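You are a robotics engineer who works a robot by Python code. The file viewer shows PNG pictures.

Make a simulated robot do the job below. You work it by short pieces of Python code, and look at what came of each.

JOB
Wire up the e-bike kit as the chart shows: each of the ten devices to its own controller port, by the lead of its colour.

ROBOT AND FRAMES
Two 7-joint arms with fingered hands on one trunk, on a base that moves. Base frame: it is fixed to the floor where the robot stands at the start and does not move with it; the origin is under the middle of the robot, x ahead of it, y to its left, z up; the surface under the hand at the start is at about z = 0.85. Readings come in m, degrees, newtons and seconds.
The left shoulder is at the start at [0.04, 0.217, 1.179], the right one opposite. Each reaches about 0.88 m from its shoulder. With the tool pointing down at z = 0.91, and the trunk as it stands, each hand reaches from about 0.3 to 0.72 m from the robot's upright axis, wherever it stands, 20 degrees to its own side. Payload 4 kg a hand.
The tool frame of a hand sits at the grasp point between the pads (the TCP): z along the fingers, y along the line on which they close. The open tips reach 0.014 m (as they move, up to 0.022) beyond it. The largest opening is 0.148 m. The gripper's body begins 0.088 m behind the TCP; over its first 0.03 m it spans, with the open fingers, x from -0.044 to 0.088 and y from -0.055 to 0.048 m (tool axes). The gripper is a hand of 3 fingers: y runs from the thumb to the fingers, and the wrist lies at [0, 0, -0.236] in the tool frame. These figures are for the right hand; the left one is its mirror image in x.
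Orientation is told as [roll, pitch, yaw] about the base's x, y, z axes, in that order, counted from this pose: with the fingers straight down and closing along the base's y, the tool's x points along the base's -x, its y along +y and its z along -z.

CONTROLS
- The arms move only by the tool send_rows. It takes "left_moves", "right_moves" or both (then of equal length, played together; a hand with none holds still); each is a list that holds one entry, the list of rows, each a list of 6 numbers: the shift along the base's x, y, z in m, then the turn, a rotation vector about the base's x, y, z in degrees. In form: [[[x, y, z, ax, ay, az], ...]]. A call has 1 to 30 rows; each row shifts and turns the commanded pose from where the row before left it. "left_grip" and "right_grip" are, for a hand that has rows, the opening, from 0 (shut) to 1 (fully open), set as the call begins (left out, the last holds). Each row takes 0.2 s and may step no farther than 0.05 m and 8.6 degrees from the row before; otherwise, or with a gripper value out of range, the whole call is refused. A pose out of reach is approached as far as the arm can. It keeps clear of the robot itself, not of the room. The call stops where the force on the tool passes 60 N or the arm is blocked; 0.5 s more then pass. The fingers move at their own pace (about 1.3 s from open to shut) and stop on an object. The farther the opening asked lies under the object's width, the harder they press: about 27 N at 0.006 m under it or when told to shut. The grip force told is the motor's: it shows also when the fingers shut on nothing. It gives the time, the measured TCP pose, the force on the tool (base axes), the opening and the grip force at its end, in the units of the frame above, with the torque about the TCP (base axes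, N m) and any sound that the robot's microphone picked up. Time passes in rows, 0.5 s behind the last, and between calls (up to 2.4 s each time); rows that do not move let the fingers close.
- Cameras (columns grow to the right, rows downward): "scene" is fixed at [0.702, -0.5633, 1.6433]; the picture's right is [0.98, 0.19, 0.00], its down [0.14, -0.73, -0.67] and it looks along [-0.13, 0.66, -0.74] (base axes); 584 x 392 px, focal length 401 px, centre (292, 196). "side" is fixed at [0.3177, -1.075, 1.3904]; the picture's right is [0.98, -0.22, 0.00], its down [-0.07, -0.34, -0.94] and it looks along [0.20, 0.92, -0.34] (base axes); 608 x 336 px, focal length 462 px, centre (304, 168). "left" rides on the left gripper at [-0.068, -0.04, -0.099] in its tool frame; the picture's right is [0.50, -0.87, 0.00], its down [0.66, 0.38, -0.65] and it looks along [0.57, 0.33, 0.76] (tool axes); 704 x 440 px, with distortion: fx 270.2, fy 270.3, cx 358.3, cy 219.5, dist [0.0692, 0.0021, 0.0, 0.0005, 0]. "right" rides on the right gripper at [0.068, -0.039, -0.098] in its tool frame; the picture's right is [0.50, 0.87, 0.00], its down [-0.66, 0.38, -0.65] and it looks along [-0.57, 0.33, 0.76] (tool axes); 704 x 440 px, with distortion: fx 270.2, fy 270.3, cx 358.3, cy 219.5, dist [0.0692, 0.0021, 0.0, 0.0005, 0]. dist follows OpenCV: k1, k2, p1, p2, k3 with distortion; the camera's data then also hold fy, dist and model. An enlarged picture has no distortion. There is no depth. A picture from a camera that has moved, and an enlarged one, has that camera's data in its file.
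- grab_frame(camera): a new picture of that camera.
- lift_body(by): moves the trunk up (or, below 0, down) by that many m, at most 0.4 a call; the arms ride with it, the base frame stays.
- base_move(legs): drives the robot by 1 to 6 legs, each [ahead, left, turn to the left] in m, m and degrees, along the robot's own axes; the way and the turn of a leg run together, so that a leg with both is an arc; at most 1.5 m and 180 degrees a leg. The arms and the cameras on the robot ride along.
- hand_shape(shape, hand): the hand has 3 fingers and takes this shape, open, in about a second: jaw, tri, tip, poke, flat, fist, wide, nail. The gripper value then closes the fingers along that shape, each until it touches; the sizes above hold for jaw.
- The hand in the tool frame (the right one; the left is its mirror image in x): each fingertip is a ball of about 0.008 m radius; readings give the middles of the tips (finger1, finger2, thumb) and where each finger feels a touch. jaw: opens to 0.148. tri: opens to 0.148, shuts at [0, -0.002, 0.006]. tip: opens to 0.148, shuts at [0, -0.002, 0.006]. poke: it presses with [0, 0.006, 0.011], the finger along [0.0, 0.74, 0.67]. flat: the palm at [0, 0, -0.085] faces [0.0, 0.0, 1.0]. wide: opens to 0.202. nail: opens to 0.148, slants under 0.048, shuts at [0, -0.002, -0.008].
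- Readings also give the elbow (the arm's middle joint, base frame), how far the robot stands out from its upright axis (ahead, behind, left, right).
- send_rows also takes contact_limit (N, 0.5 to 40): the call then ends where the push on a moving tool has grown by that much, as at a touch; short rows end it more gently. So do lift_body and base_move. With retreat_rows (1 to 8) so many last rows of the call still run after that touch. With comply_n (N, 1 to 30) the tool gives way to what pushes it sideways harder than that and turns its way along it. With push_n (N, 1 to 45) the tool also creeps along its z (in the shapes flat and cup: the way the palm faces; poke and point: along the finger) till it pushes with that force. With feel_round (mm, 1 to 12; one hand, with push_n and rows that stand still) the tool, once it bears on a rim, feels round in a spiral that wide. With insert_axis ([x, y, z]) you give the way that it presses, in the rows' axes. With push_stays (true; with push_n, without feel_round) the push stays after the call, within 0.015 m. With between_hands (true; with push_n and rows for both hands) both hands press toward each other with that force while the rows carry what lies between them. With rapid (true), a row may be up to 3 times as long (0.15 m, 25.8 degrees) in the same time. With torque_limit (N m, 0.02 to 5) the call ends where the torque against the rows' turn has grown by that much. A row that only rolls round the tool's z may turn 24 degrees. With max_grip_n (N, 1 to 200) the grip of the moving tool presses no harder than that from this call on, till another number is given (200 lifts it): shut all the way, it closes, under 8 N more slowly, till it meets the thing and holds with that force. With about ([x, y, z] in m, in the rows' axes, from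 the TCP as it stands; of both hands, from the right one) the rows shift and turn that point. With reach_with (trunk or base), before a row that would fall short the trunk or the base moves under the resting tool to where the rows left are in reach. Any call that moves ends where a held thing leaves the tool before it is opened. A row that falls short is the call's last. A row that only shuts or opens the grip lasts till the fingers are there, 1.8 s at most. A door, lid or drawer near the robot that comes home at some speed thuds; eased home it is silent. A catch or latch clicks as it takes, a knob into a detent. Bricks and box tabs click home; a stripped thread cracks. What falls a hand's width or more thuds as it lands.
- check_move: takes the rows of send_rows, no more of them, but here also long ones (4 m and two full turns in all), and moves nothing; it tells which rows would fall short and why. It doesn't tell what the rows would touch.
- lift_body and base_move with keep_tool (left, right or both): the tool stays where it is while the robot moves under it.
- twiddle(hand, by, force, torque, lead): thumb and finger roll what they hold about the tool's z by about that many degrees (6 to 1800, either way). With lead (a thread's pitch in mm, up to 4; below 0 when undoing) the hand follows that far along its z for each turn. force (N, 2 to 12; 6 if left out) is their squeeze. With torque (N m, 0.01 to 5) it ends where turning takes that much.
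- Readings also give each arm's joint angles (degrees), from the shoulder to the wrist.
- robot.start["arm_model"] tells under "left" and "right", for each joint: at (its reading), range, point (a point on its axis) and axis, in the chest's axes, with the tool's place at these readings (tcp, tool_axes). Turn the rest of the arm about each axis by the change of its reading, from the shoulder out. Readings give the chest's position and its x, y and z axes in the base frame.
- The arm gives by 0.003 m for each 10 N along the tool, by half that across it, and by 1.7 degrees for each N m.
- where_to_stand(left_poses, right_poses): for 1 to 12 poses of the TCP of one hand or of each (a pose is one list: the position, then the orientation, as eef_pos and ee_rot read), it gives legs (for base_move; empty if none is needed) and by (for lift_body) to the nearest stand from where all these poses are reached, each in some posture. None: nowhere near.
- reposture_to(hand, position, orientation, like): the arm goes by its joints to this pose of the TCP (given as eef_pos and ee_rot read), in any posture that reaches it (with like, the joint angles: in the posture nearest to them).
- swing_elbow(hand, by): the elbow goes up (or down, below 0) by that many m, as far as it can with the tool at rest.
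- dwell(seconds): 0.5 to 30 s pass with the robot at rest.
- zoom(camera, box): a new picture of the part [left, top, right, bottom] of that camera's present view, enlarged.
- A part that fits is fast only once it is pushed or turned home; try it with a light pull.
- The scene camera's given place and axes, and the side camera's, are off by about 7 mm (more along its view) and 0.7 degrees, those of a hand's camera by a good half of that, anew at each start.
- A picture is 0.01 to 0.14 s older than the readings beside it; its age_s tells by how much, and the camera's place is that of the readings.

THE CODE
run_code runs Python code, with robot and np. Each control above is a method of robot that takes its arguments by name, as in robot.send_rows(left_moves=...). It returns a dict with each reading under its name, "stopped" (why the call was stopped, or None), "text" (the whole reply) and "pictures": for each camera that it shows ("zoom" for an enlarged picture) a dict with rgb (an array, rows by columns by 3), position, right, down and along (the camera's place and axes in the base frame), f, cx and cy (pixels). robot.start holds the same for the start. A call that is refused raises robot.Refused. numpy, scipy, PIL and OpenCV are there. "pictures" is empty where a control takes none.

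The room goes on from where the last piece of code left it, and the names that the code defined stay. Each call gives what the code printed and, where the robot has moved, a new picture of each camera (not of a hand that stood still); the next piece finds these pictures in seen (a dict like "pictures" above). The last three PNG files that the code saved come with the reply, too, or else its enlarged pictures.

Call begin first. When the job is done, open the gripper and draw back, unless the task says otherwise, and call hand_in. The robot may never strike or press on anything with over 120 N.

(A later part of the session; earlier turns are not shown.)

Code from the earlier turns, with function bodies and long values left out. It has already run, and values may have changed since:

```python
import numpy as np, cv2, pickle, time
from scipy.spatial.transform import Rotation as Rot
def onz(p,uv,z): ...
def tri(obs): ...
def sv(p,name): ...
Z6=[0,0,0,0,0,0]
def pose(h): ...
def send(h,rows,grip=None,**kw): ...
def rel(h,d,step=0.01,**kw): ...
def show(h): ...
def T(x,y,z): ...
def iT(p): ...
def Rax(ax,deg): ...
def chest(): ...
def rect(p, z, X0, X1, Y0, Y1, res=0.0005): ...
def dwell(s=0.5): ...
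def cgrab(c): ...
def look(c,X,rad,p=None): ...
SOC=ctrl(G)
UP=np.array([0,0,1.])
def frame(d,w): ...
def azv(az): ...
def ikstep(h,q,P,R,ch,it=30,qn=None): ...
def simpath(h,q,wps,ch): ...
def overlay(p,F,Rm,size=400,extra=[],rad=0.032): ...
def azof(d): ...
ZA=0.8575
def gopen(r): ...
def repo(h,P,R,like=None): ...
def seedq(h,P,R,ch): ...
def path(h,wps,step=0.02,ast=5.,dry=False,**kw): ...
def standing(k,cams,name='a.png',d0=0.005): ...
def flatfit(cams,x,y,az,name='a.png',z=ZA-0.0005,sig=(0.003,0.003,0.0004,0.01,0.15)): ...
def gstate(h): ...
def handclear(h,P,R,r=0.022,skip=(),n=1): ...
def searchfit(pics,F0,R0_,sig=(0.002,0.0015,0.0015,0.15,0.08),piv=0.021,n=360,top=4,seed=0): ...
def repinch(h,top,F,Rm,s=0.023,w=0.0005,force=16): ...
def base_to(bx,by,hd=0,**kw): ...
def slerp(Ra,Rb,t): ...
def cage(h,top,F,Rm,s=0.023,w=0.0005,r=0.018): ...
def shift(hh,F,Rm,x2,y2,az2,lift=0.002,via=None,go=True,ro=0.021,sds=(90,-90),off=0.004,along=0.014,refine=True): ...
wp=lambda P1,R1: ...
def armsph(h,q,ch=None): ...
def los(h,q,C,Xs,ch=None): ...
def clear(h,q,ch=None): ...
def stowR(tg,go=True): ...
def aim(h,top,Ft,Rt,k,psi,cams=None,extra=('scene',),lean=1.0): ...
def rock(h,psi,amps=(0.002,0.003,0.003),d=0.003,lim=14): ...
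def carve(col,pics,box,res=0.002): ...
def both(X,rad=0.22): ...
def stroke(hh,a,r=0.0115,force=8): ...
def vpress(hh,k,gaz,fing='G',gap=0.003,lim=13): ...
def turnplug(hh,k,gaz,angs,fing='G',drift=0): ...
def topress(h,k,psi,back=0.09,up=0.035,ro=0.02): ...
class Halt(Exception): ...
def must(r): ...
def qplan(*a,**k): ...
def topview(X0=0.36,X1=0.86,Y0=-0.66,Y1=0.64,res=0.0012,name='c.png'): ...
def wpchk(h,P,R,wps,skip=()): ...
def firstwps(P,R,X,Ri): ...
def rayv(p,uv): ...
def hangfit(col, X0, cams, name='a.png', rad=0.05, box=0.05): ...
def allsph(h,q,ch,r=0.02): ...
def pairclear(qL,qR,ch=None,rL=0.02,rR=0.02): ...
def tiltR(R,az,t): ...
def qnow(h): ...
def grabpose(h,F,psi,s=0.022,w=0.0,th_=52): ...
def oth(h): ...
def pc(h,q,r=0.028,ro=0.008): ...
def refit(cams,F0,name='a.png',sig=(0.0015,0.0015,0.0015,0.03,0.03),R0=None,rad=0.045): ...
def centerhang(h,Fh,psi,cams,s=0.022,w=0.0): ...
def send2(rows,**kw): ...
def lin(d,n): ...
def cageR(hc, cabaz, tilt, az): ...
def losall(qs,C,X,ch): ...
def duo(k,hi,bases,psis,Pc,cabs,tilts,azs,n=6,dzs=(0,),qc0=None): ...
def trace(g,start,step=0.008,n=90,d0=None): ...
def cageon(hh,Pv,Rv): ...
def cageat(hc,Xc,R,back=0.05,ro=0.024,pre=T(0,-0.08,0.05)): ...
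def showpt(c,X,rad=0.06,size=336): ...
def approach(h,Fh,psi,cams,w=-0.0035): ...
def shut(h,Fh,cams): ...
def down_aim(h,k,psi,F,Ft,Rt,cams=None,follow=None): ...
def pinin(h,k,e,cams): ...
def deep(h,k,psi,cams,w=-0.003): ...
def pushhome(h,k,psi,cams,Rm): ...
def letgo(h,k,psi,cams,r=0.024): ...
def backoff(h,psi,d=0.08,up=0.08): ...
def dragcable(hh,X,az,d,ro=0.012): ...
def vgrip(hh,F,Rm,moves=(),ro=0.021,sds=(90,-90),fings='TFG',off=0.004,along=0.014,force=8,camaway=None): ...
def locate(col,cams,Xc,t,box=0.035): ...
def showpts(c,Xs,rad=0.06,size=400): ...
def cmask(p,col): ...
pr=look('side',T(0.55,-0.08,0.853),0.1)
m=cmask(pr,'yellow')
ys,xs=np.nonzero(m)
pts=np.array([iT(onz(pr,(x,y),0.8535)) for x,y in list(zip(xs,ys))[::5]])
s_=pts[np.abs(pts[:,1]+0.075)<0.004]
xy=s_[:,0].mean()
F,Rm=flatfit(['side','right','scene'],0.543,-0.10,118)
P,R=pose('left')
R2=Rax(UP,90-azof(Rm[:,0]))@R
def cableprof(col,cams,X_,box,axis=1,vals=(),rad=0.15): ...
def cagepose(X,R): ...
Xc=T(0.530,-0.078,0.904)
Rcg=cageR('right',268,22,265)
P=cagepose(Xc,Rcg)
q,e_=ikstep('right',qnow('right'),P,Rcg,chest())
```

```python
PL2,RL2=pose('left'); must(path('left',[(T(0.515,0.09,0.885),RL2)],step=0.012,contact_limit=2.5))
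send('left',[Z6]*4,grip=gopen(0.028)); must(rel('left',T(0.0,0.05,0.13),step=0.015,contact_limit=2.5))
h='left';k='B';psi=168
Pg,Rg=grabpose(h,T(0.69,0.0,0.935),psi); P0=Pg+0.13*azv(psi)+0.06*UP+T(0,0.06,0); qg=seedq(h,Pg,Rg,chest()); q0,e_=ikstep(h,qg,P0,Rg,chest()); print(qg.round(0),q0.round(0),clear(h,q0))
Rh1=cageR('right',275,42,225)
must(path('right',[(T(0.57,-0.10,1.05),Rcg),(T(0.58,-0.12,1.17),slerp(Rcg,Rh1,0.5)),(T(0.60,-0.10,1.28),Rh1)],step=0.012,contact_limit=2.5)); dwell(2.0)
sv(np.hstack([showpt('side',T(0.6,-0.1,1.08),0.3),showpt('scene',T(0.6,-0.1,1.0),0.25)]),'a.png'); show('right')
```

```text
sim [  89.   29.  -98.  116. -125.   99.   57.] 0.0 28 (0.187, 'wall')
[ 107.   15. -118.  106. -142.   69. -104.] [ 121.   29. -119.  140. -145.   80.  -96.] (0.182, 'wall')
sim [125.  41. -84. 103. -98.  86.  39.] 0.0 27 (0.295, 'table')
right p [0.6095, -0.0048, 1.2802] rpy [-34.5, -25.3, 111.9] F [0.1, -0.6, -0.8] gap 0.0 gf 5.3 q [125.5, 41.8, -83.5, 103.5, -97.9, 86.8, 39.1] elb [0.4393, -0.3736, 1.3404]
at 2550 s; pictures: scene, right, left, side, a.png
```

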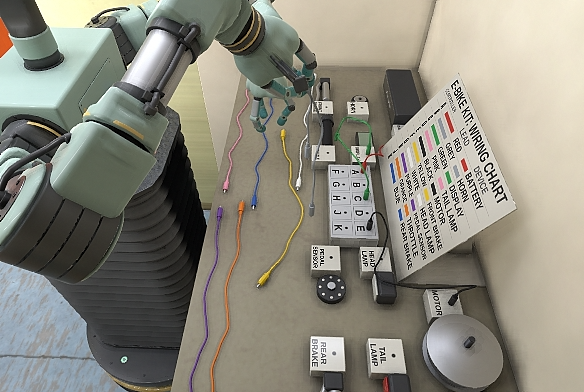

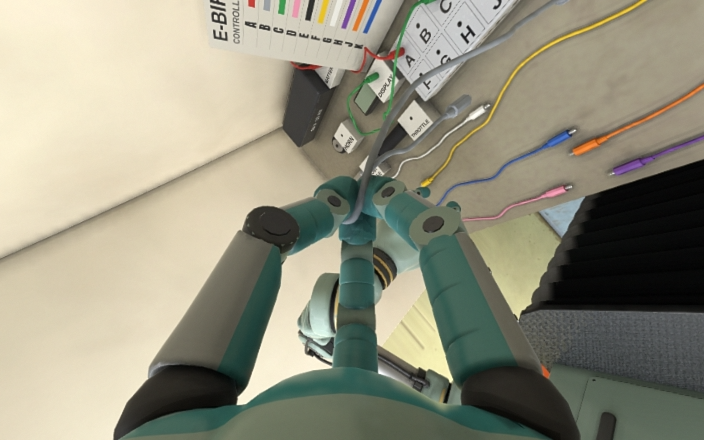

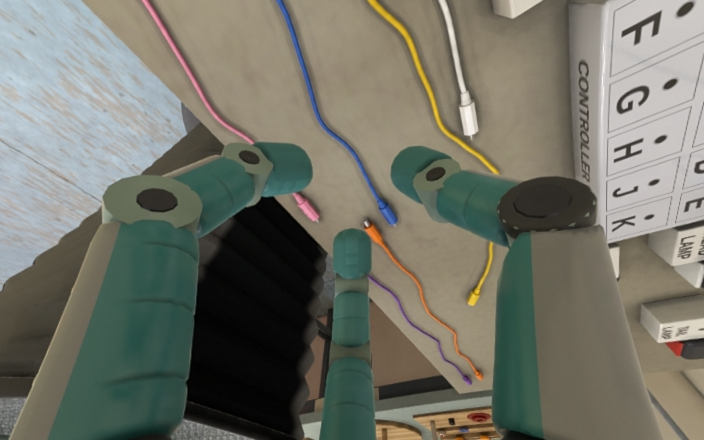

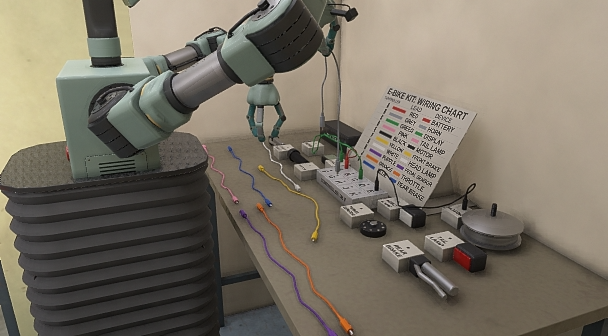

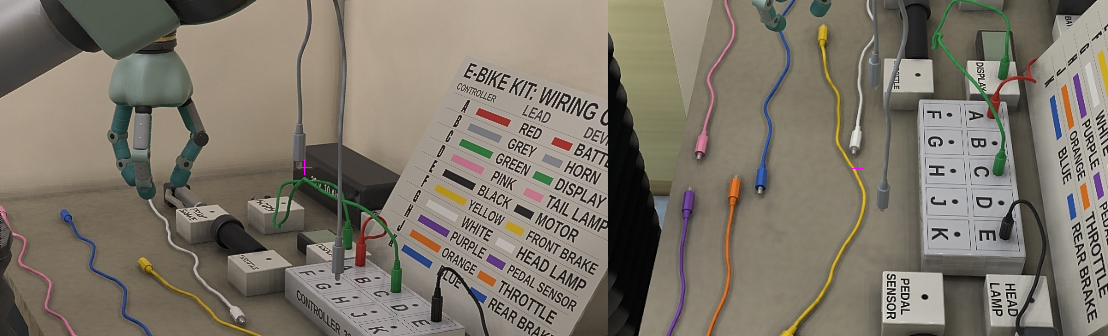

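```python
ps,pd=cgrab('scene'),cgrab('side')
X1=tri([(ps,(311,214)),(pd,(337,166))]); X2=tri([(ps,(306,147)),(pd,(322,122))]); print(iT(X1[0]),X1[1],iT(X2[0]),X2[1])
Fh,Rh=refit(['scene','side','right'],X1[0],sig=(0.004,0.003,0.003,0.03,0.03))
Pr=pose('right')[0]; hoff=Fh-Pr; print(iT(hoff),iT(X2[0]-Pr))
```

```text
[ 0.6223 -0.1378  0.9929] [0.0029, 0.0029] [ 0.6139 -0.0456  1.088 ] [0.0046, 0.0046]
face [ 0.6242 -0.1319  0.9853] d [-0.008  0.003 -1.   ] 72 [40, 76, 6]
[ 0.0233 -0.0297 -0.2949] [ 0.013   0.0566 -0.1922]
at 2550 s; pictures: a.png
```

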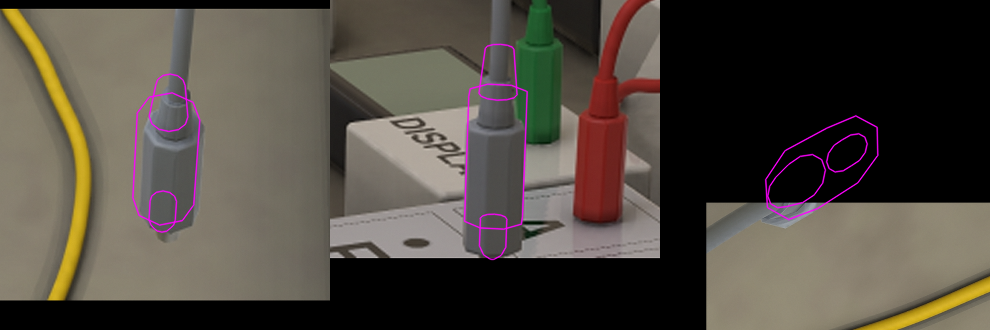

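```python
def findhang(cams,X0,name='a.png',rng=0.01,rad=0.06):
    pics=[look(c,X0+0.015*UP,rad) for c in cams]; best=None
    for i,d in enumerate([0*UP,rng*UP,-rng*UP,T(0,rng,-rng*0.6),T(0,-rng,rng*0.6)]):
        o=searchfit(pics,X0+d,frame(-UP,azv(180)),sig=(0.004,0.004,0.004,0.02,0.02),piv=0.015,n=250,top=2,seed=i)
        if best is None or o[3]>best[3]: best=o
    F,Rm,xx,sc,n=searchfit(pics,best[0],frame(-UP,azv(180)),sig=(0.0015,0.0015,0.0015,0.03,0.03),piv=0.015,n=200,top=3)
    print('hang',iT(F),'d',iT(Rm[:,0]).round(3),round(sc),n)
    sv(np.hstack([overlay(p,F,Rm,330,rad=0.04) for p in pics]),name); return F,Rm
hoff=hoff+T(0.002,0.004,-0.008)
must(repo(h,P0,Rg,q0)); 
Xw=T(0.69,0.0,0.935)
must(path('right',[(Xw-hoff+0.03*UP,Rh1),(Xw-hoff,Rh1)],step=0.008,contact_limit=2.5)); dwell(3.0)
Fh,Rh=findhang(['scene','side','left'],Xw); hoff=Fh-pose('right')[0]
```

```text
sim [ 118.   22.  -87.   90. -105.   78.   47.] 0.0 44 (0.379, 'back')
hang [0.6928 0.0031 0.9338] d [-0.008 -0.009 -1.   ] 213 [57, 133, 97]
at 2565 s; pictures: scene, right, left, side, a.png
```

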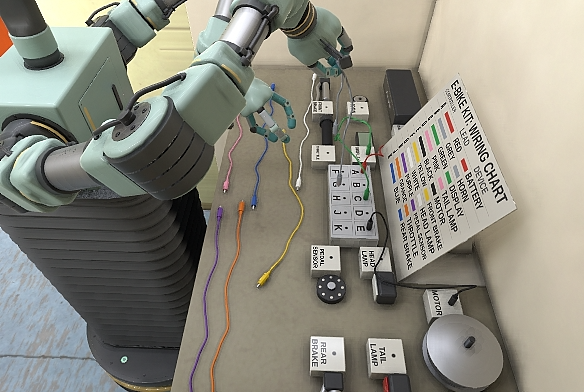

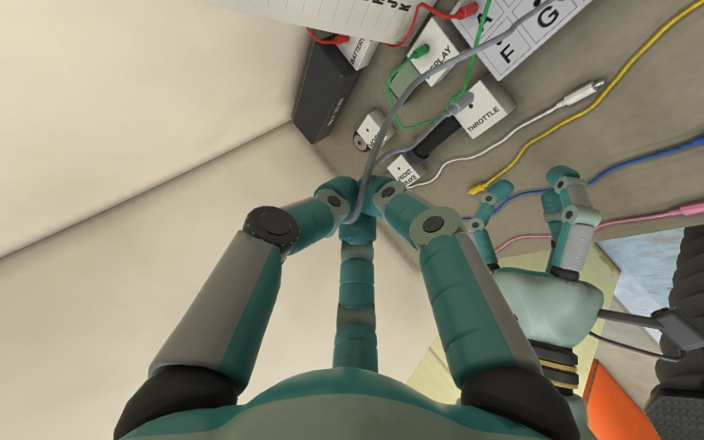

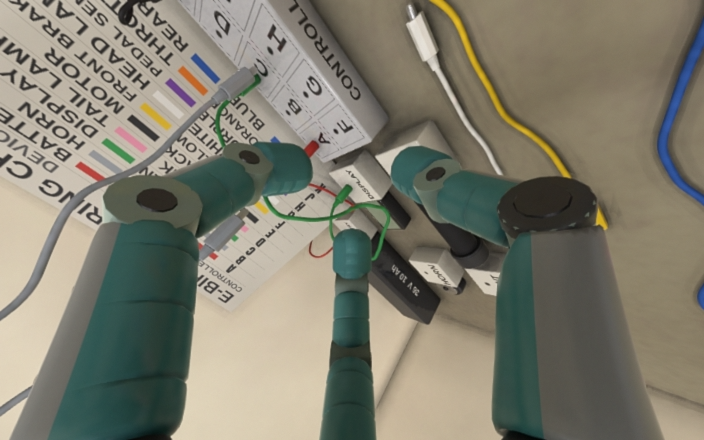

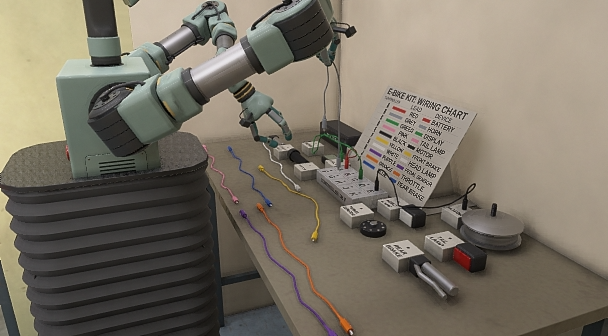

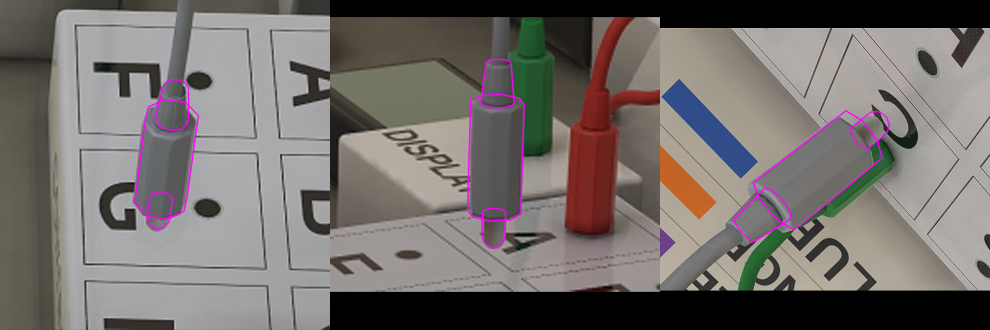

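```python
cams=[h,'side']
Fh=approach(h,Fh,psi,cams,w=-0.001)
F,Ft,Rt=shut(h,Fh,cams)
def both_move(h,ds,step=0.012,fo=None,**kw):
    a=[];b=[]
    for i,d in enumerate(ds):
        d2=d if fo is None else fo[i]
        n=int(np.ceil(max(np.linalg.norm(d),np.linalg.norm(d2))/step)); a+=lin(d,n); b+=lin(d2,n)
    for i in range(0,len(a),30): must(send2({h:a[i:i+30],oth(h):b[i:i+30]},**kw))
W1=SOC[k]+0.065*azv(psi)+0.03*UP; W2=SOC[k]+0.024*UP
both_move(h,[W1-F,W2-W1],fo=[W1-F-0.005*UP,W2-W1-0.005*UP]); F=W2
e,Ft,Rt=down_aim(h,k,psi,F,Ft,Rt,follow=-0.02*UP)
```

```text
pair (0.074, 'arm', 'f1k1') (0.0354, 'Ttip', 'ctrl')
sim [ 108.   16. -118.  113. -145.   73. -101.] 0.0001 13 (0.214, 'table')
face [0.6927 0.002  0.9346] d [-0.007 -0.006 -1.   ] 165 [132, 71]
e [ 6.2 -0.2  0.2]
face [0.6933 0.0033 0.9342] d [ 0.003 -0.008 -1.   ] 146 [112, 77]
e [ 0.1 -0.9 -1.5]
face [0.6935 0.0034 0.9341] d [ 0.007 -0.006 -1.   ] 136 [98, 72]
e [-1.4 -0.1  0.1]
2579.9 gf 13.9 gap 0.0108 [[-0.0123, 0.0067, 0.0043], [0.011, 0.0047, 0.0046], [0.0001, -0.0096, 0.0039]] [[-0.0065, 0.0053, 0.0042], [0.0058, 0.0053, 0.0057], [-0.0005, -0.0039, 0.0073]]
face [0.6975 0.0045 0.9353] d [ 0.16  -0.048 -0.986] 41 [35, 37]
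pinch-plug [-1.6 -1.  20.8]
2584.0 d [ 0.242 -0.051 -0.969] x [-1.8 -0.5  1.3  4.6 -0. ] score 47 [31, 36] | theta 66 pinch [-18.9  -0.1  -0.8] | tip-hole [ 1.5 -2.4 13.1] [(2, [-0.3, -1.0, -1.0]), (3, [-0.1, -0.1, 0.2])]
2585.9 d [ 0.031  0.001 -1.   ] x [-0.4 -0.3  0.3  1.7 -0.1] score 37 [29, 41] | theta 68 pinch [-18.4   0.1  -0.6] | tip-hole [-0.5 -0.1  7.2] [(2, [0.5, 0.1, 0.0]), (3, [-0.0, 0.1, 0.4])]
2587.4 d [ 0.007  0.002 -1.   ] x [-0.1 -0.2  0.   0.2 -0.1] score 34 [28, 38] | theta 68 pinch [-18.3  -0.   -0.6] | tip-hole [ 0.1 -0.2  5.2] [(3, [-0.7, -1.4, -0.1]), (2, [-0.0, 0.2, 0.4])]
e [-0.1  0.2 -5. ]
at 2588 s; pictures: scene, right, left, side, b.png, a.png
```

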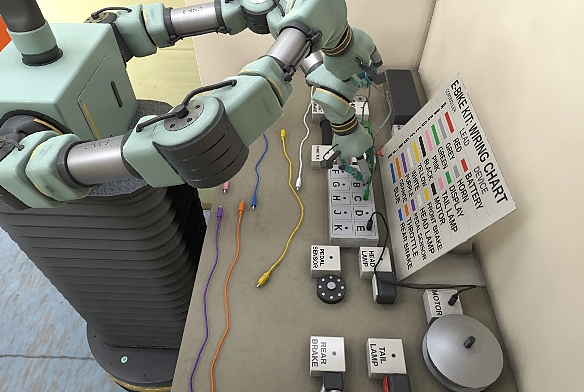

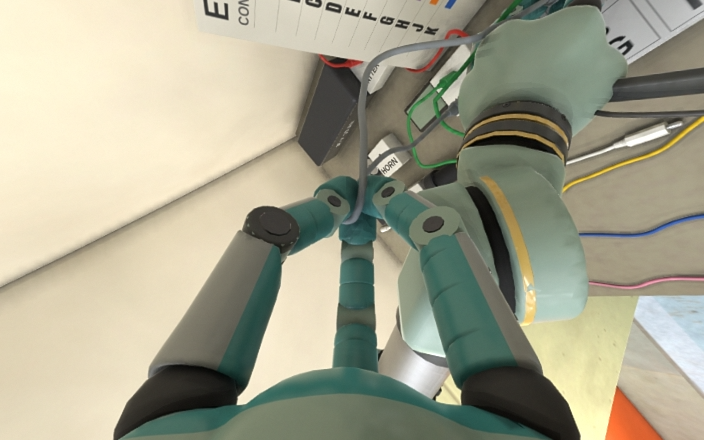

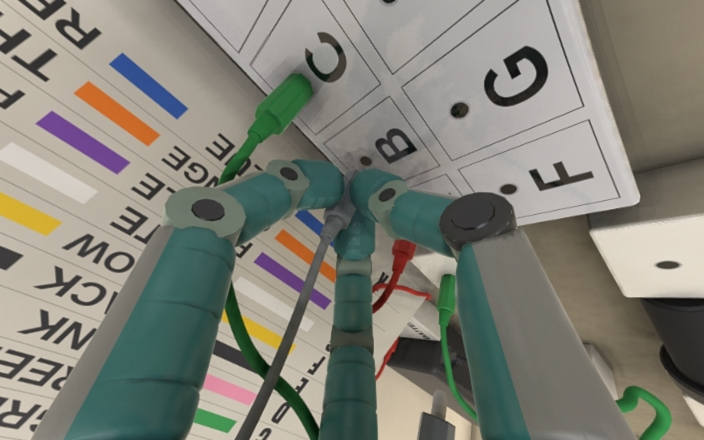

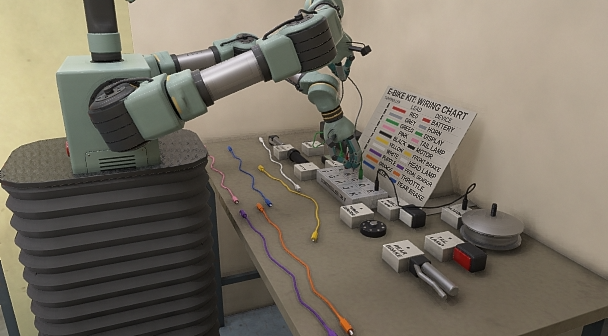

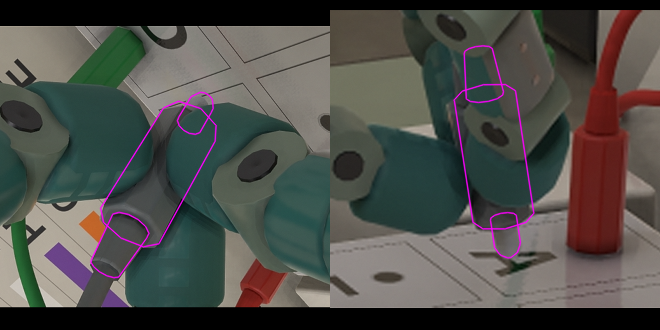

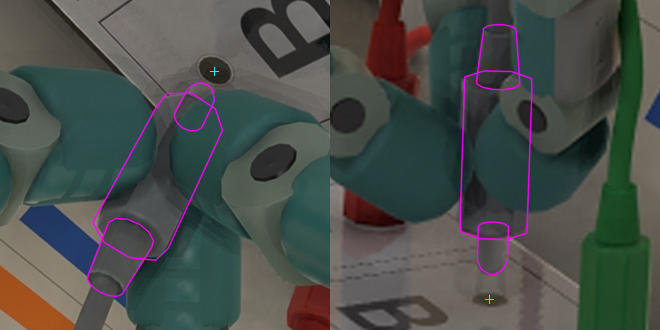

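```python
def pinin(h,k,e,cams,tol=0.0022):
    rows=[[float(e[0]),float(e[1]),float(e[2]+0.0025),0,0,0],Z6]+[[0,0,-0.0023,0,0,0]]*3+[Z6]
    r=send(h,rows); print('pin in F',iT(r[h+'_force']).round(1),r.get(h+'_touch') is not None)
    F,Rm=standing(k,cams,name='c.png'); d=F-SOC[k]
    if np.hypot(d[0],d[1])>tol or d[2]>0.0073 or r.get(h+'_touch') is None: raise Halt()
    return F,Rm
def deep(h,k,psi,cams,w=-0.003):
    Rup=frame(-UP,azv(psi)); F5=SOC[k]+0.0052*UP
    cage(h,'T',F5,Rup,s=0.023,w=w,r=0.018); send(h,[Z6])
    F,Rm=standing(k,cams,name='b.png'); d=F-SOC[k]
    if np.hypot(d[0],d[1])>0.0025 or d[2]>0.0073: raise Halt()
    repinch(h,'T',F5,Rup,s=0.023,w=w,force=16)
    F,Rm=standing(k,cams); return F,Rm
F,Rm=pinin(h,k,e,cams); F,Rm=deep(h,k,psi,cams); res,F,Rm=pushhome(h,k,psi,cams,Rm)
```

```text
pin in F [ 0.1 -0.8  3.3] True
reg [[-0.2, -1.0, -0.6], [-0.0, 0.2, 0.4]]
B face-hole mm [0.3 0.1 6.2] d [ 0.008 -0.004 -1.   ] 48 [31, 44]
move [ 4.6 -1.3  3.4]
[ 0.4 -0.3  0.1] None [[-0.0152, 0.0088, 0.0064], [0.0164, 0.0086, 0.0061], [0.0004, -0.0188, 0.006]]
reg [[-0.1, -0.6, -0.3], [0.1, 0.1, 0.3]]
B face-hole mm [ 0.4 -0.4  6.3] d [-0.003  0.049 -0.999] 78 [69, 72]
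move [-0.4 -0.   2.9]
2593.7 gf 11.3 gap 0.0077 [[-0.0101, 0.0064, 0.007], [0.0111, 0.0054, 0.0061], [0.0001, -0.012, 0.0059]] [[-0.0063, 0.0037, 0.0046], [0.0061, 0.0032, 0.0054], [-0.0002, -0.0074, 0.0081]]
[-1.0226  0.0035  0.24  ]
reg [[-0.0, -1.6, -0.7], [0.2, 0.1, 0.3]]
B face-hole mm [ 0.6 -0.2  6.2] d [-0.036  0.013 -0.999] 48 [33, 46]
2595.8 [0.7588 0.0416 0.9196] F [-2.5  0.3  4.3] gf 16.4 [[-0.0064, 0.0051, 0.0055], [0.006, 0.004, 0.0054], [-0.0002, -0.0068, 0.0075]]
2596.6 [0.7604 0.0428 0.9185] F [-1.   0.4  6.3] gf 15.8 [[-0.0066, 0.0047, 0.0046], [0.0054, 0.0042, 0.0049], [-0.0001, -0.0057, 0.0073]]
2597.6 [0.758  0.0424 0.917 ] F [-3.4  0.9 10.7] gf 15.9 [[-0.0062, 0.005, 0.0046], [0.0058, 0.0035, 0.0044], [-0.0003, -0.0063, 0.0067]]
  >> heard: snap
2598.3 [0.7587 0.0419 0.9131] F [-3.3  0.8 10.8] gf 16.2 [[-0.0066, 0.0048, 0.0049], [0.0058, 0.0039, 0.0046], [-0.0004, -0.0066, 0.0076]]
snap
home [0.7586 0.0421 0.913 ] [-2.1  1.3 12.3] True
reg [[1.0, -1.2, -0.2], [0.1, 0.1, 0.3]]
B face-hole mm [-0.1 -0.2 -3. ] d [-0.048 -0.007 -0.999] 32 [31, 40]
at 2599 s; pictures: scene, left, side, c.png, b.png, a.png
```

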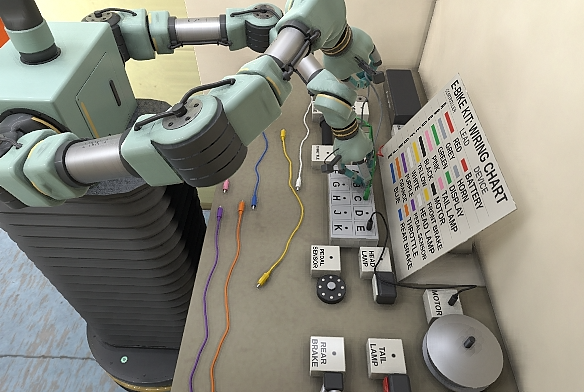

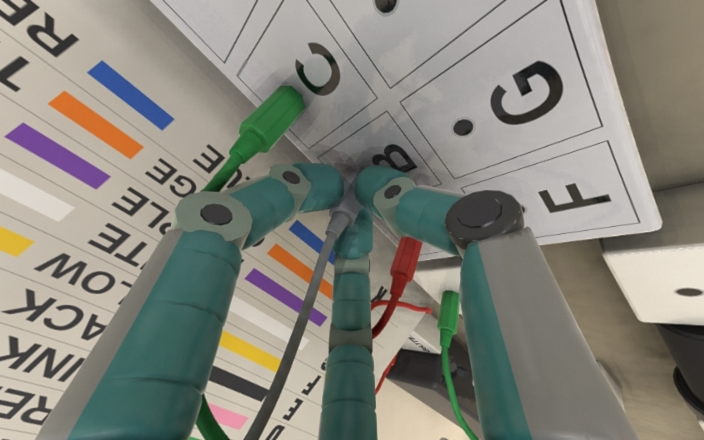

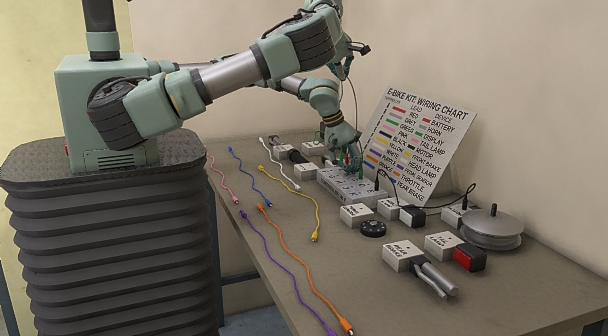

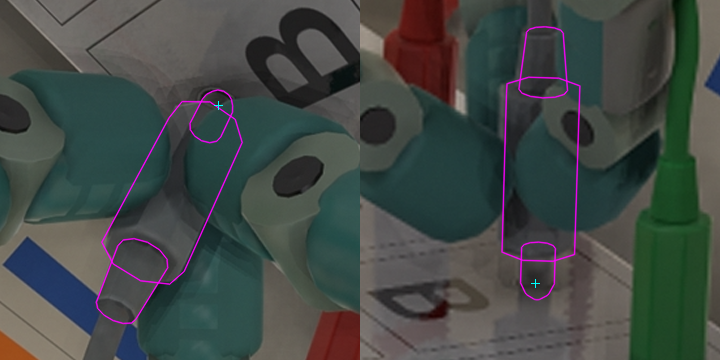

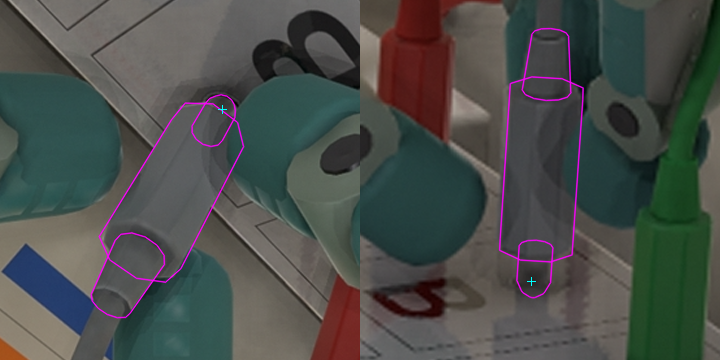

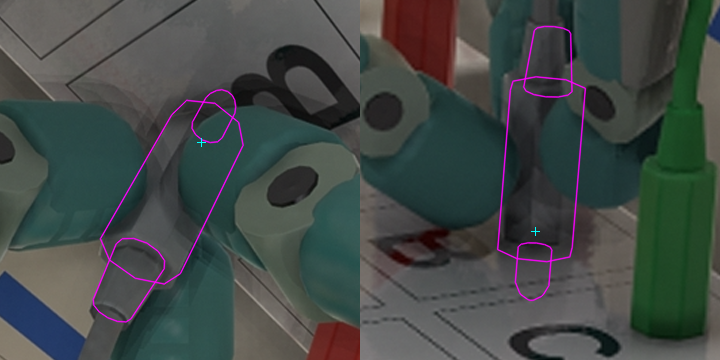

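```python
letgo(h,k,psi,cams,r=0.0225); backoff(h,psi,0.05,0.04)
sv(showpt('side',T(0.75,0.1,1.04),0.22),'b.png'); show('left'); show('right')
```

```text
unloaded [0.9 0.2 5.3]
[-0.8  0.2 -0.8] None
B face-hole mm [-0.1 -0.1 -2.1] d [-0.02  -0.016 -1.   ] 74 [73, 51]
left p [0.6151, 0.1685, 0.9869] rpy [22.1, -0.2, -92.7] F [0.0, -0.6, 0.0] gap 0.0289 gf 0.0 q [103.0, 26.9, -101.3, 109.7, -128.2, 87.9, -131.9] elb [0.4051, 0.4215, 1.248]
right p [0.7096, 0.1823, 1.188] rpy [-34.7, -25.7, 112.5] F [-0.7, 0.1, -0.7] gap 0.0 gf 5.2 q [111.4, 14.7, -89.4, 78.5, -105.9, 70.8, 43.5] elb [0.5124, -0.2053, 1.3067]
at 2610 s; pictures: scene, left, side, a.png, b.png
```

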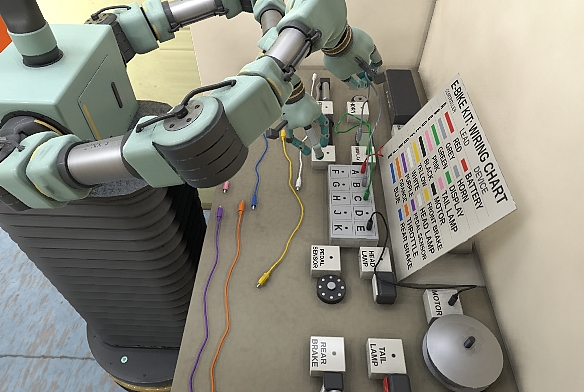

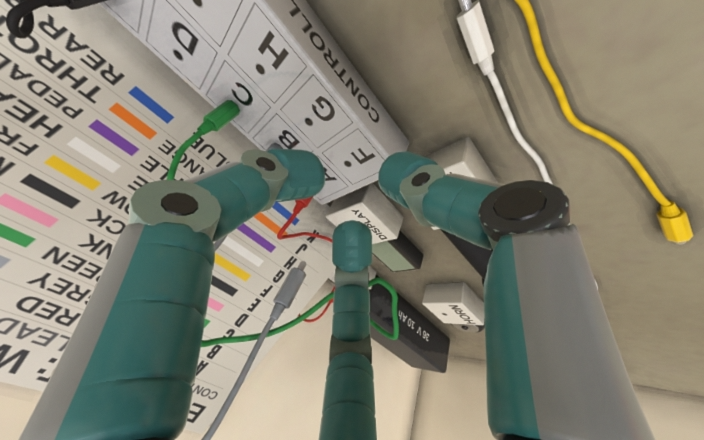

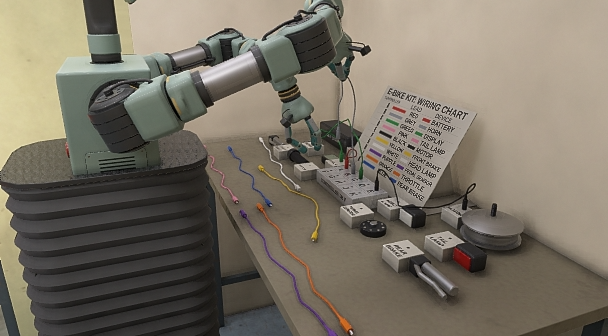

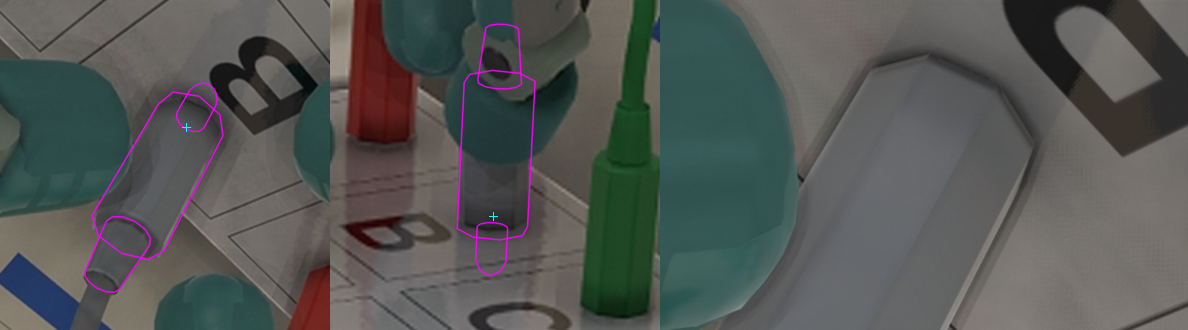

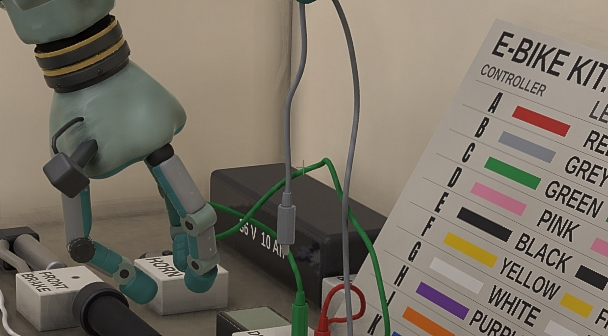

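```python
k='HORN'; psi=180; h='left'
Xw=T(0.665,0.16,0.975); Pg,Rg=grabpose(h,Xw,psi)
must(path(h,[(Pg+0.12*azv(psi)+0.03*UP+T(0,-0.03,0),Rg)],step=0.015,contact_limit=3)); show(h)
r=base_to(0.1,0.01,10,keep_tool='both'); show('left')
hoff2=T(0.013,0.0566,-0.197); BT=SOC['B']+0.044*UP; print(np.linalg.norm(Xw-hoff2-BT))
must(path('right',[(Xw-hoff2,Rh1)],step=0.008,contact_limit=2.0)); dwell(2.5)
Fh,Rh=findhang(['left','side'],Xw)
Rh2=cageR('right',285,52,240)
def simwps(h,q,wps):
    o,w,mm,_=simpath(h,q,wps,chest()); return o,w,mm,min(clear(h,x) for x in o)
q,e_=ikstep(h,qnow(h),Pg,Rg,chest())
Fs=[T(0.68,0.27,0.99),T(0.72,0.3745,0.945),SOC[k]+0.024*UP]; Cs=[T(0.69,0.18,1.12),T(0.74,0.245,1.06),T(0.79,0.255,1.035)]
ql=q;qr=qnow('right')
for F_,C_,t in zip(Fs,Cs,(0.5,1,1)):
    o,w,mm,c=simwps(h,ql,[grabpose(h,F_,psi)]); ql=o[-1]; o2,w2,mm2,c2=simwps('right',qr,[(C_,slerp(Rh1,Rh2,t))]); qr=o2[-1]
    print(w,mm,c,w2,mm2,c2,pairclear(ql,qr,None,0.012,0.008),round(np.linalg.norm(C_-BT),3),round(np.linalg.norm(C_-F_-0.042*UP),3))
```

```text
sim [ 115.   33. -109.  143. -150.  102.  -97.] 0.0105 1 (0.16, 'wall')
left p [0.5093, 0.214, 1.0275] rpy [37.5, 0.0, -80.8] F [0.7, -0.7, 0.4] gap 0.0289 gf 0.0 q [110.7, 34.1, -104.3, 144.6, -151.8, 107.1, -101.4] elb [0.3675, 0.46, 1.2843]
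  >> cut short: leg 1
base [ 0.097  -0.0022 -0.1   ]
left p [0.5098, 0.2138, 1.0272] rpy [37.5, 0.0, -80.8] F [-0.6, -0.5, 0.0] gap 0.0289 gf 0.0 q [110.7, 34.1, -104.3, 144.5, -151.8, 107.0, -101.4] elb [0.3675, 0.46, 1.2843]
0.26815750852390025
sim [ 113.   14.  -91.   95. -114.   70.   64.] 0.0 37 (0.31, 'table')
hang [0.6693 0.1579 0.9642] d [ 0.    -0.004 -1.   ] 69 [136]
0.0001 17 (0.052, 'wall') 0.0001 28 (0.281, 'table') (0.044, 'f2base', 'f2k1') 0.242 0.126
0.0001 25 (0.026, 'wall') 0.0001 17 (0.199, 'cableA') (0.074, 'f2l1', 'f2k1') 0.24 0.15
0.0001 25 (0.06, 'wall') 0.0002 5 (0.154, 'cableA') (0.065, 'f2base', 'f2k1') 0.238 0.146
at 2624 s; pictures: scene, right, left, side, a.png
```

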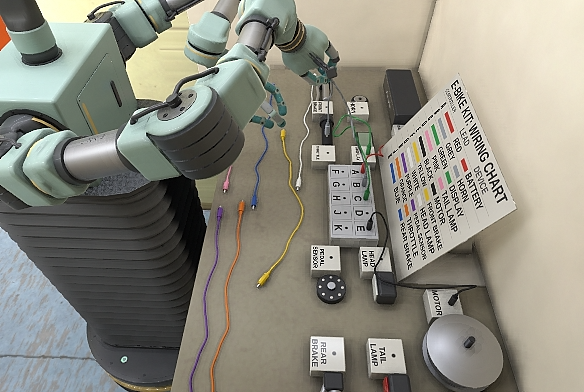

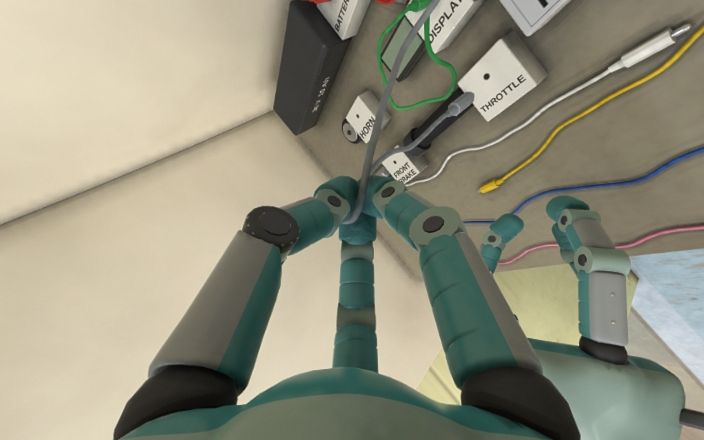

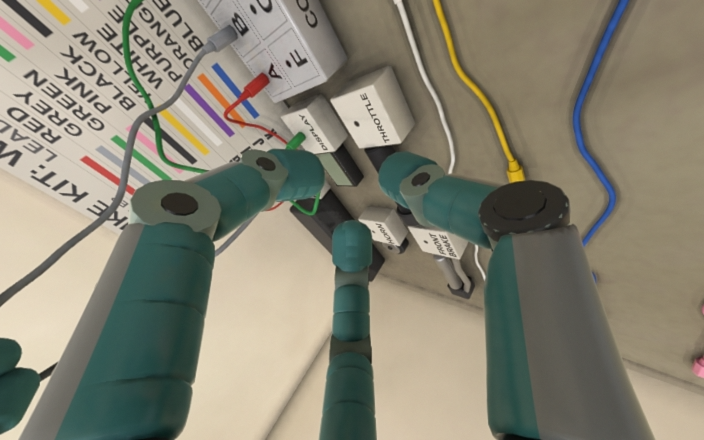

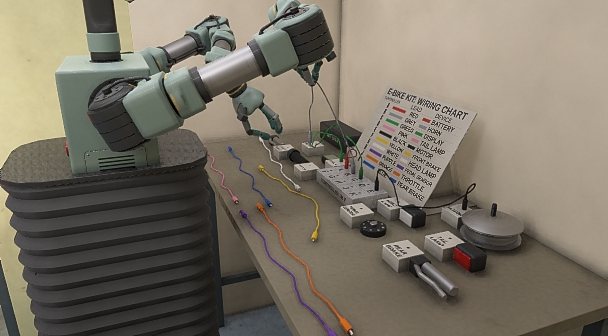

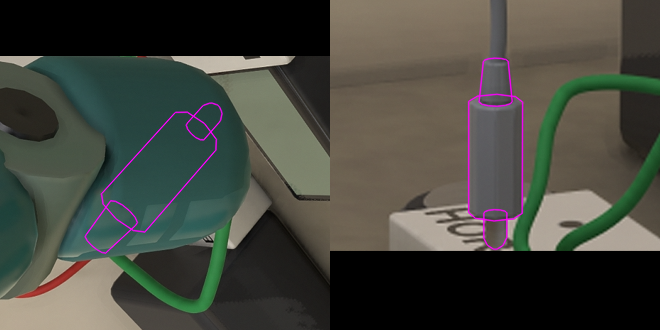

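```python
Fh,Rh=findhang(['right','side','scene'],Fh,rng=0.006)
Pg,Rg=grabpose(h,Fh,psi); send(h,[Z6],grip=gopen(0.028))
must(path(h,[(Pg+0.05*azv(psi)+0.005*UP,Rg)],step=0.012,contact_limit=3))
r=base_to(0.1,0.0,9,keep_tool='both'); show('left'); show('right')
q,e_=ikstep(h,qnow(h),Pg,Rg,chest()); ql=q;qr=qnow('right')
for F_,C_,t in zip(Fs,Cs,(0.5,1,1)):
    o,w,mm,c=simwps(h,ql,[grabpose(h,F_,psi)]); ql=o[-1]; o2,w2,mm2,c2=simwps('right',qr,[(C_,slerp(Rh1,Rh2,t))]); qr=o2[-1]
    print(w,mm,c,w2,mm2,c2,pairclear(ql,qr,None,0.012,0.008))
```

```text
hang [0.665  0.1471 0.9672] d [-0.001 -0.008 -1.   ] 181 [16, 133, 113]
sim [ 105.   38. -109.  132. -154.   94. -108.] 0.0001 6 (0.133, 'wall')
base [ 0.0945 -0.      9.2   ]
left p [0.5732, 0.2414, 0.9913] rpy [38.0, 0.2, -80.4] F [-0.4, 0.0, -0.1] gap 0.0399 gf 0.0 q [102.9, 27.3, -105.7, 124.8, -152.5, 91.5, -110.9] elb [0.3329, 0.4721, 1.2489]
right p [0.6261, 0.2068, 1.1725] rpy [-34.4, -25.6, 112.5] F [-0.5, 0.0, -1.4] gap 0.0 gf 4.8 q [114.8, 25.1, -91.5, 104.0, -117.8, 74.9, 68.7] elb [0.5382, -0.2006, 1.3227]
0.0 19 (0.066, 'wall') 0.0001 40 (0.282, 'table') (0.042, 'f2base', 'f2k1')
0.0 26 (0.04, 'wall') 0.0001 31 (0.195, 'cableA') (0.074, 'f2l1', 'f2k1')
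0.0001 19 (0.083, 'wall') 0.0001 25 (0.15, 'cableA') (0.074, 'f2base', 'f2k1')
at 2631 s; pictures: scene, left, side, a.png
```

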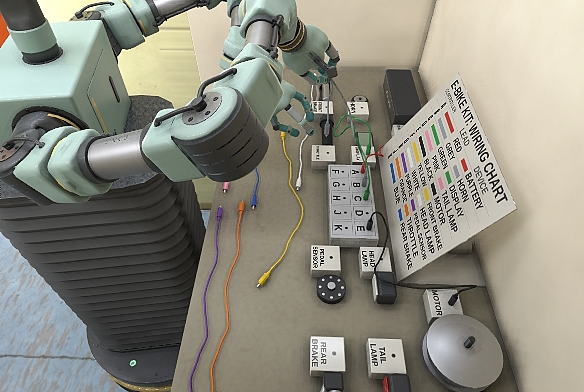

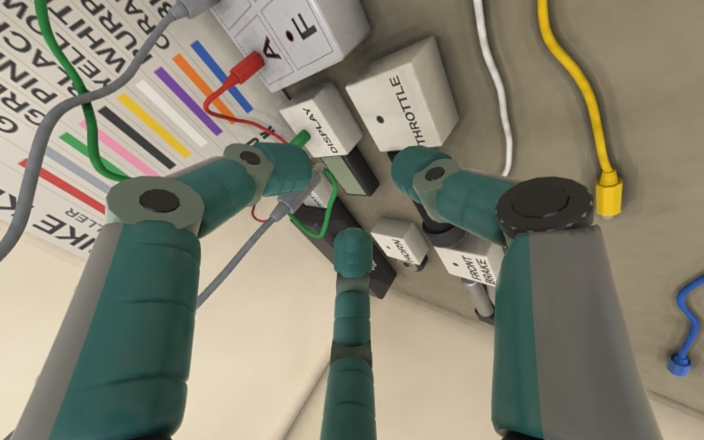

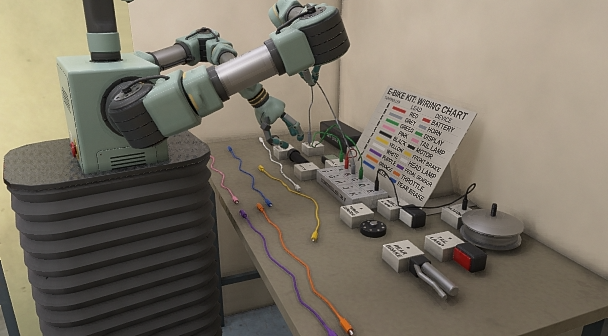

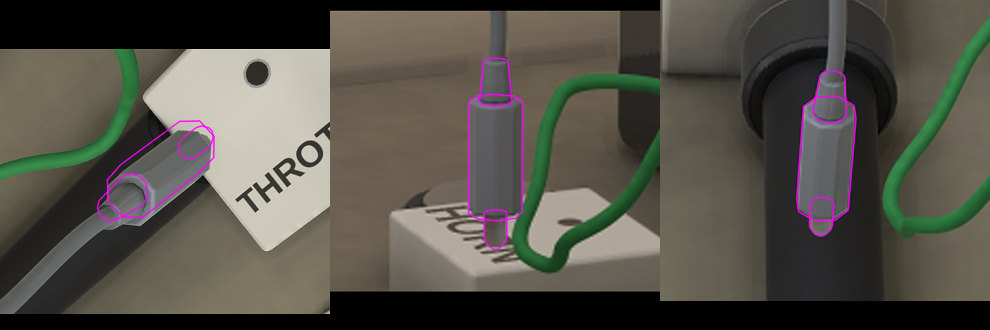

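```python
def duopath(wps,step=0.015,ast=4,**kw):
    # wps: list of dicts hand->(P,R)
    cur={hh:pose(hh) for hh in wps[0]}; rows={hh:[] for hh in cur}; q={hh:qnow(hh) for hh in ('left','right')}
    for w in wps:
        n=1
        for hh,(P,R) in w.items(): n=max(n,int(np.ceil(np.linalg.norm(P-cur[hh][0])/step)),int(np.ceil(np.degrees(Rot.from_matrix(R@cur[hh][1].T).magnitude())/ast)))
        for hh,(P,R) in w.items():
            o,w_,mm,c=simwps(hh,q[hh],[(P,R)]); q[hh]=o[-1]; assert w_<0.003 and c[0]>0.015,(hh,w_,c)
            rv=np.degrees(Rot.from_matrix(R@cur[hh][1].T).as_rotvec()); rows[hh]+=[list((P-cur[hh][0])/n)+list(rv/n)]*n; cur[hh]=(P,R)
        pcl=pairclear(q['left'],q['right'],None,0.014,0.014); assert pcl[0]>0.015,pcl
    N=len(rows[hh])
    for i in range(0,N,30): must(send2({hh:v[i:i+30] for hh,v in rows.items()},**kw))
def approach(h,Fh,psi,cams,w=-0.001,back=True):
    Pg,Rg=grabpose(h,Fh,psi); q,e_=ikstep(h,qnow(h),Pg,Rg,chest()); print('pair',pc(h,q),handclear(h,Pg,Rg,0.028)); assert pc(h,q)[0]>0.025
    send(h,[Z6],grip=gopen(0.028))
    must(path(h,([(Pg+0.06*azv(psi)+0.008*UP,Rg)] if back else [])+[(Pg+0.03*azv(psi),Rg)],step=0.012,contact_limit=3))
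    must(rel(h,-0.025*azv(psi),step=0.005,contact_limit=3)); dwell()
    Fh,Rh=refit(cams,Fh,sig=(0.002,0.002,0.002,0.02,0.02))
    return centerhang(h,Fh,psi,cams,w=w)
must(rel('right',T(-0.012,0.0,-0.008),step=0.004,contact_limit=2)); dwell(2.0); Fh=Fh+T(-0.012,0,-0.008)
Fh=approach(h,Fh,psi,cams,w=0.0,back=False)
F,Ft,Rt=shut(h,Fh,cams)
Pl,Rl=pose(h)
duopath([{h:(Pl+F_-F,Rl),'right':(C_,slerp(Rh1,Rh2,t))} for F_,C_,t in zip([T(0.655,0.27,0.985)]+Fs[1:],[T(0.675,0.18,1.12)]+Cs[1:],(0.5,1,1))]); F=Fs[-1]
e,Ft,Rt=down_aim(h,k,psi,F,Ft,Rt,follow=T(0,0.003,-0.018))
```

```text
pair (0.028, 'arm', 'f2k2') (0.0657, 'Ttip', 'THR')
sim [ 102.   27. -107.  122. -153.   88. -111.] 0.0001 11 (0.14, 'wall')
face [0.6525 0.1489 0.9596] d [-0.008 -0.005 -1.   ] 160 [135, 81]
e [ 4.2  1.3 -1.1]
face [0.6527 0.1495 0.959 ] d [-0.001  0.002 -1.   ] 151 [119, 75]
e [1.6 0.7 0.2]
face [0.6523 0.1484 0.9596] d [-0.011 -0.003 -1.   ] 151 [119, 73]
e [-1.5 -0.1  0.1]
2644.1 gf 14.3 gap 0.0117 [[-0.011, 0.005, 0.0049], [0.0118, 0.0062, 0.0057], [0.0007, -0.0093, 0.0035]] [[-0.0055, 0.0034, 0.0045], [0.007, 0.0052, 0.0049], [0.0009, -0.0049, 0.007]]
face [0.6534 0.1503 0.96  ] d [ 0.072 -0.055 -0.996] 58 [42, 45]
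pinch-plug [ 0.4 -1.7 21.5]
2651.7 d [ 0.149 -0.016 -0.989] x [-2.3 -0.9  1.7  4.4 -0.1] score 42 [37, 37] | theta 61 pinch [-18.6   0.5  -1.7] | tip-hole [ 1.8 -0.1 13.9] [(1, [-0.2, 0.1, -0.2]), None]
2655.2 d [ 0.025  0.006 -1.   ] x [-1.  -0.4  1.   1.7 -0. ] score 46 [31, 41] | theta 62 pinch [-17.5  -0.1  -2.6] | tip-hole [-0.9 -1.1  7.9] [(1, [0.3, -0.8, -0.3]), None]
2658.1 d [ 0.016  0.003 -1.   ] x [ 1.8 -0.6 -0.4  0.4  0.2] score 49 [32, 45] | theta 63 pinch [-19.3   0.1  -2.3] | tip-hole [ 0.2 -0.7  5.2] [None, None]
e [-0.1  0.6 -5. ]
at 2658 s; pictures: scene, right, left, side, b.png, a.png
```

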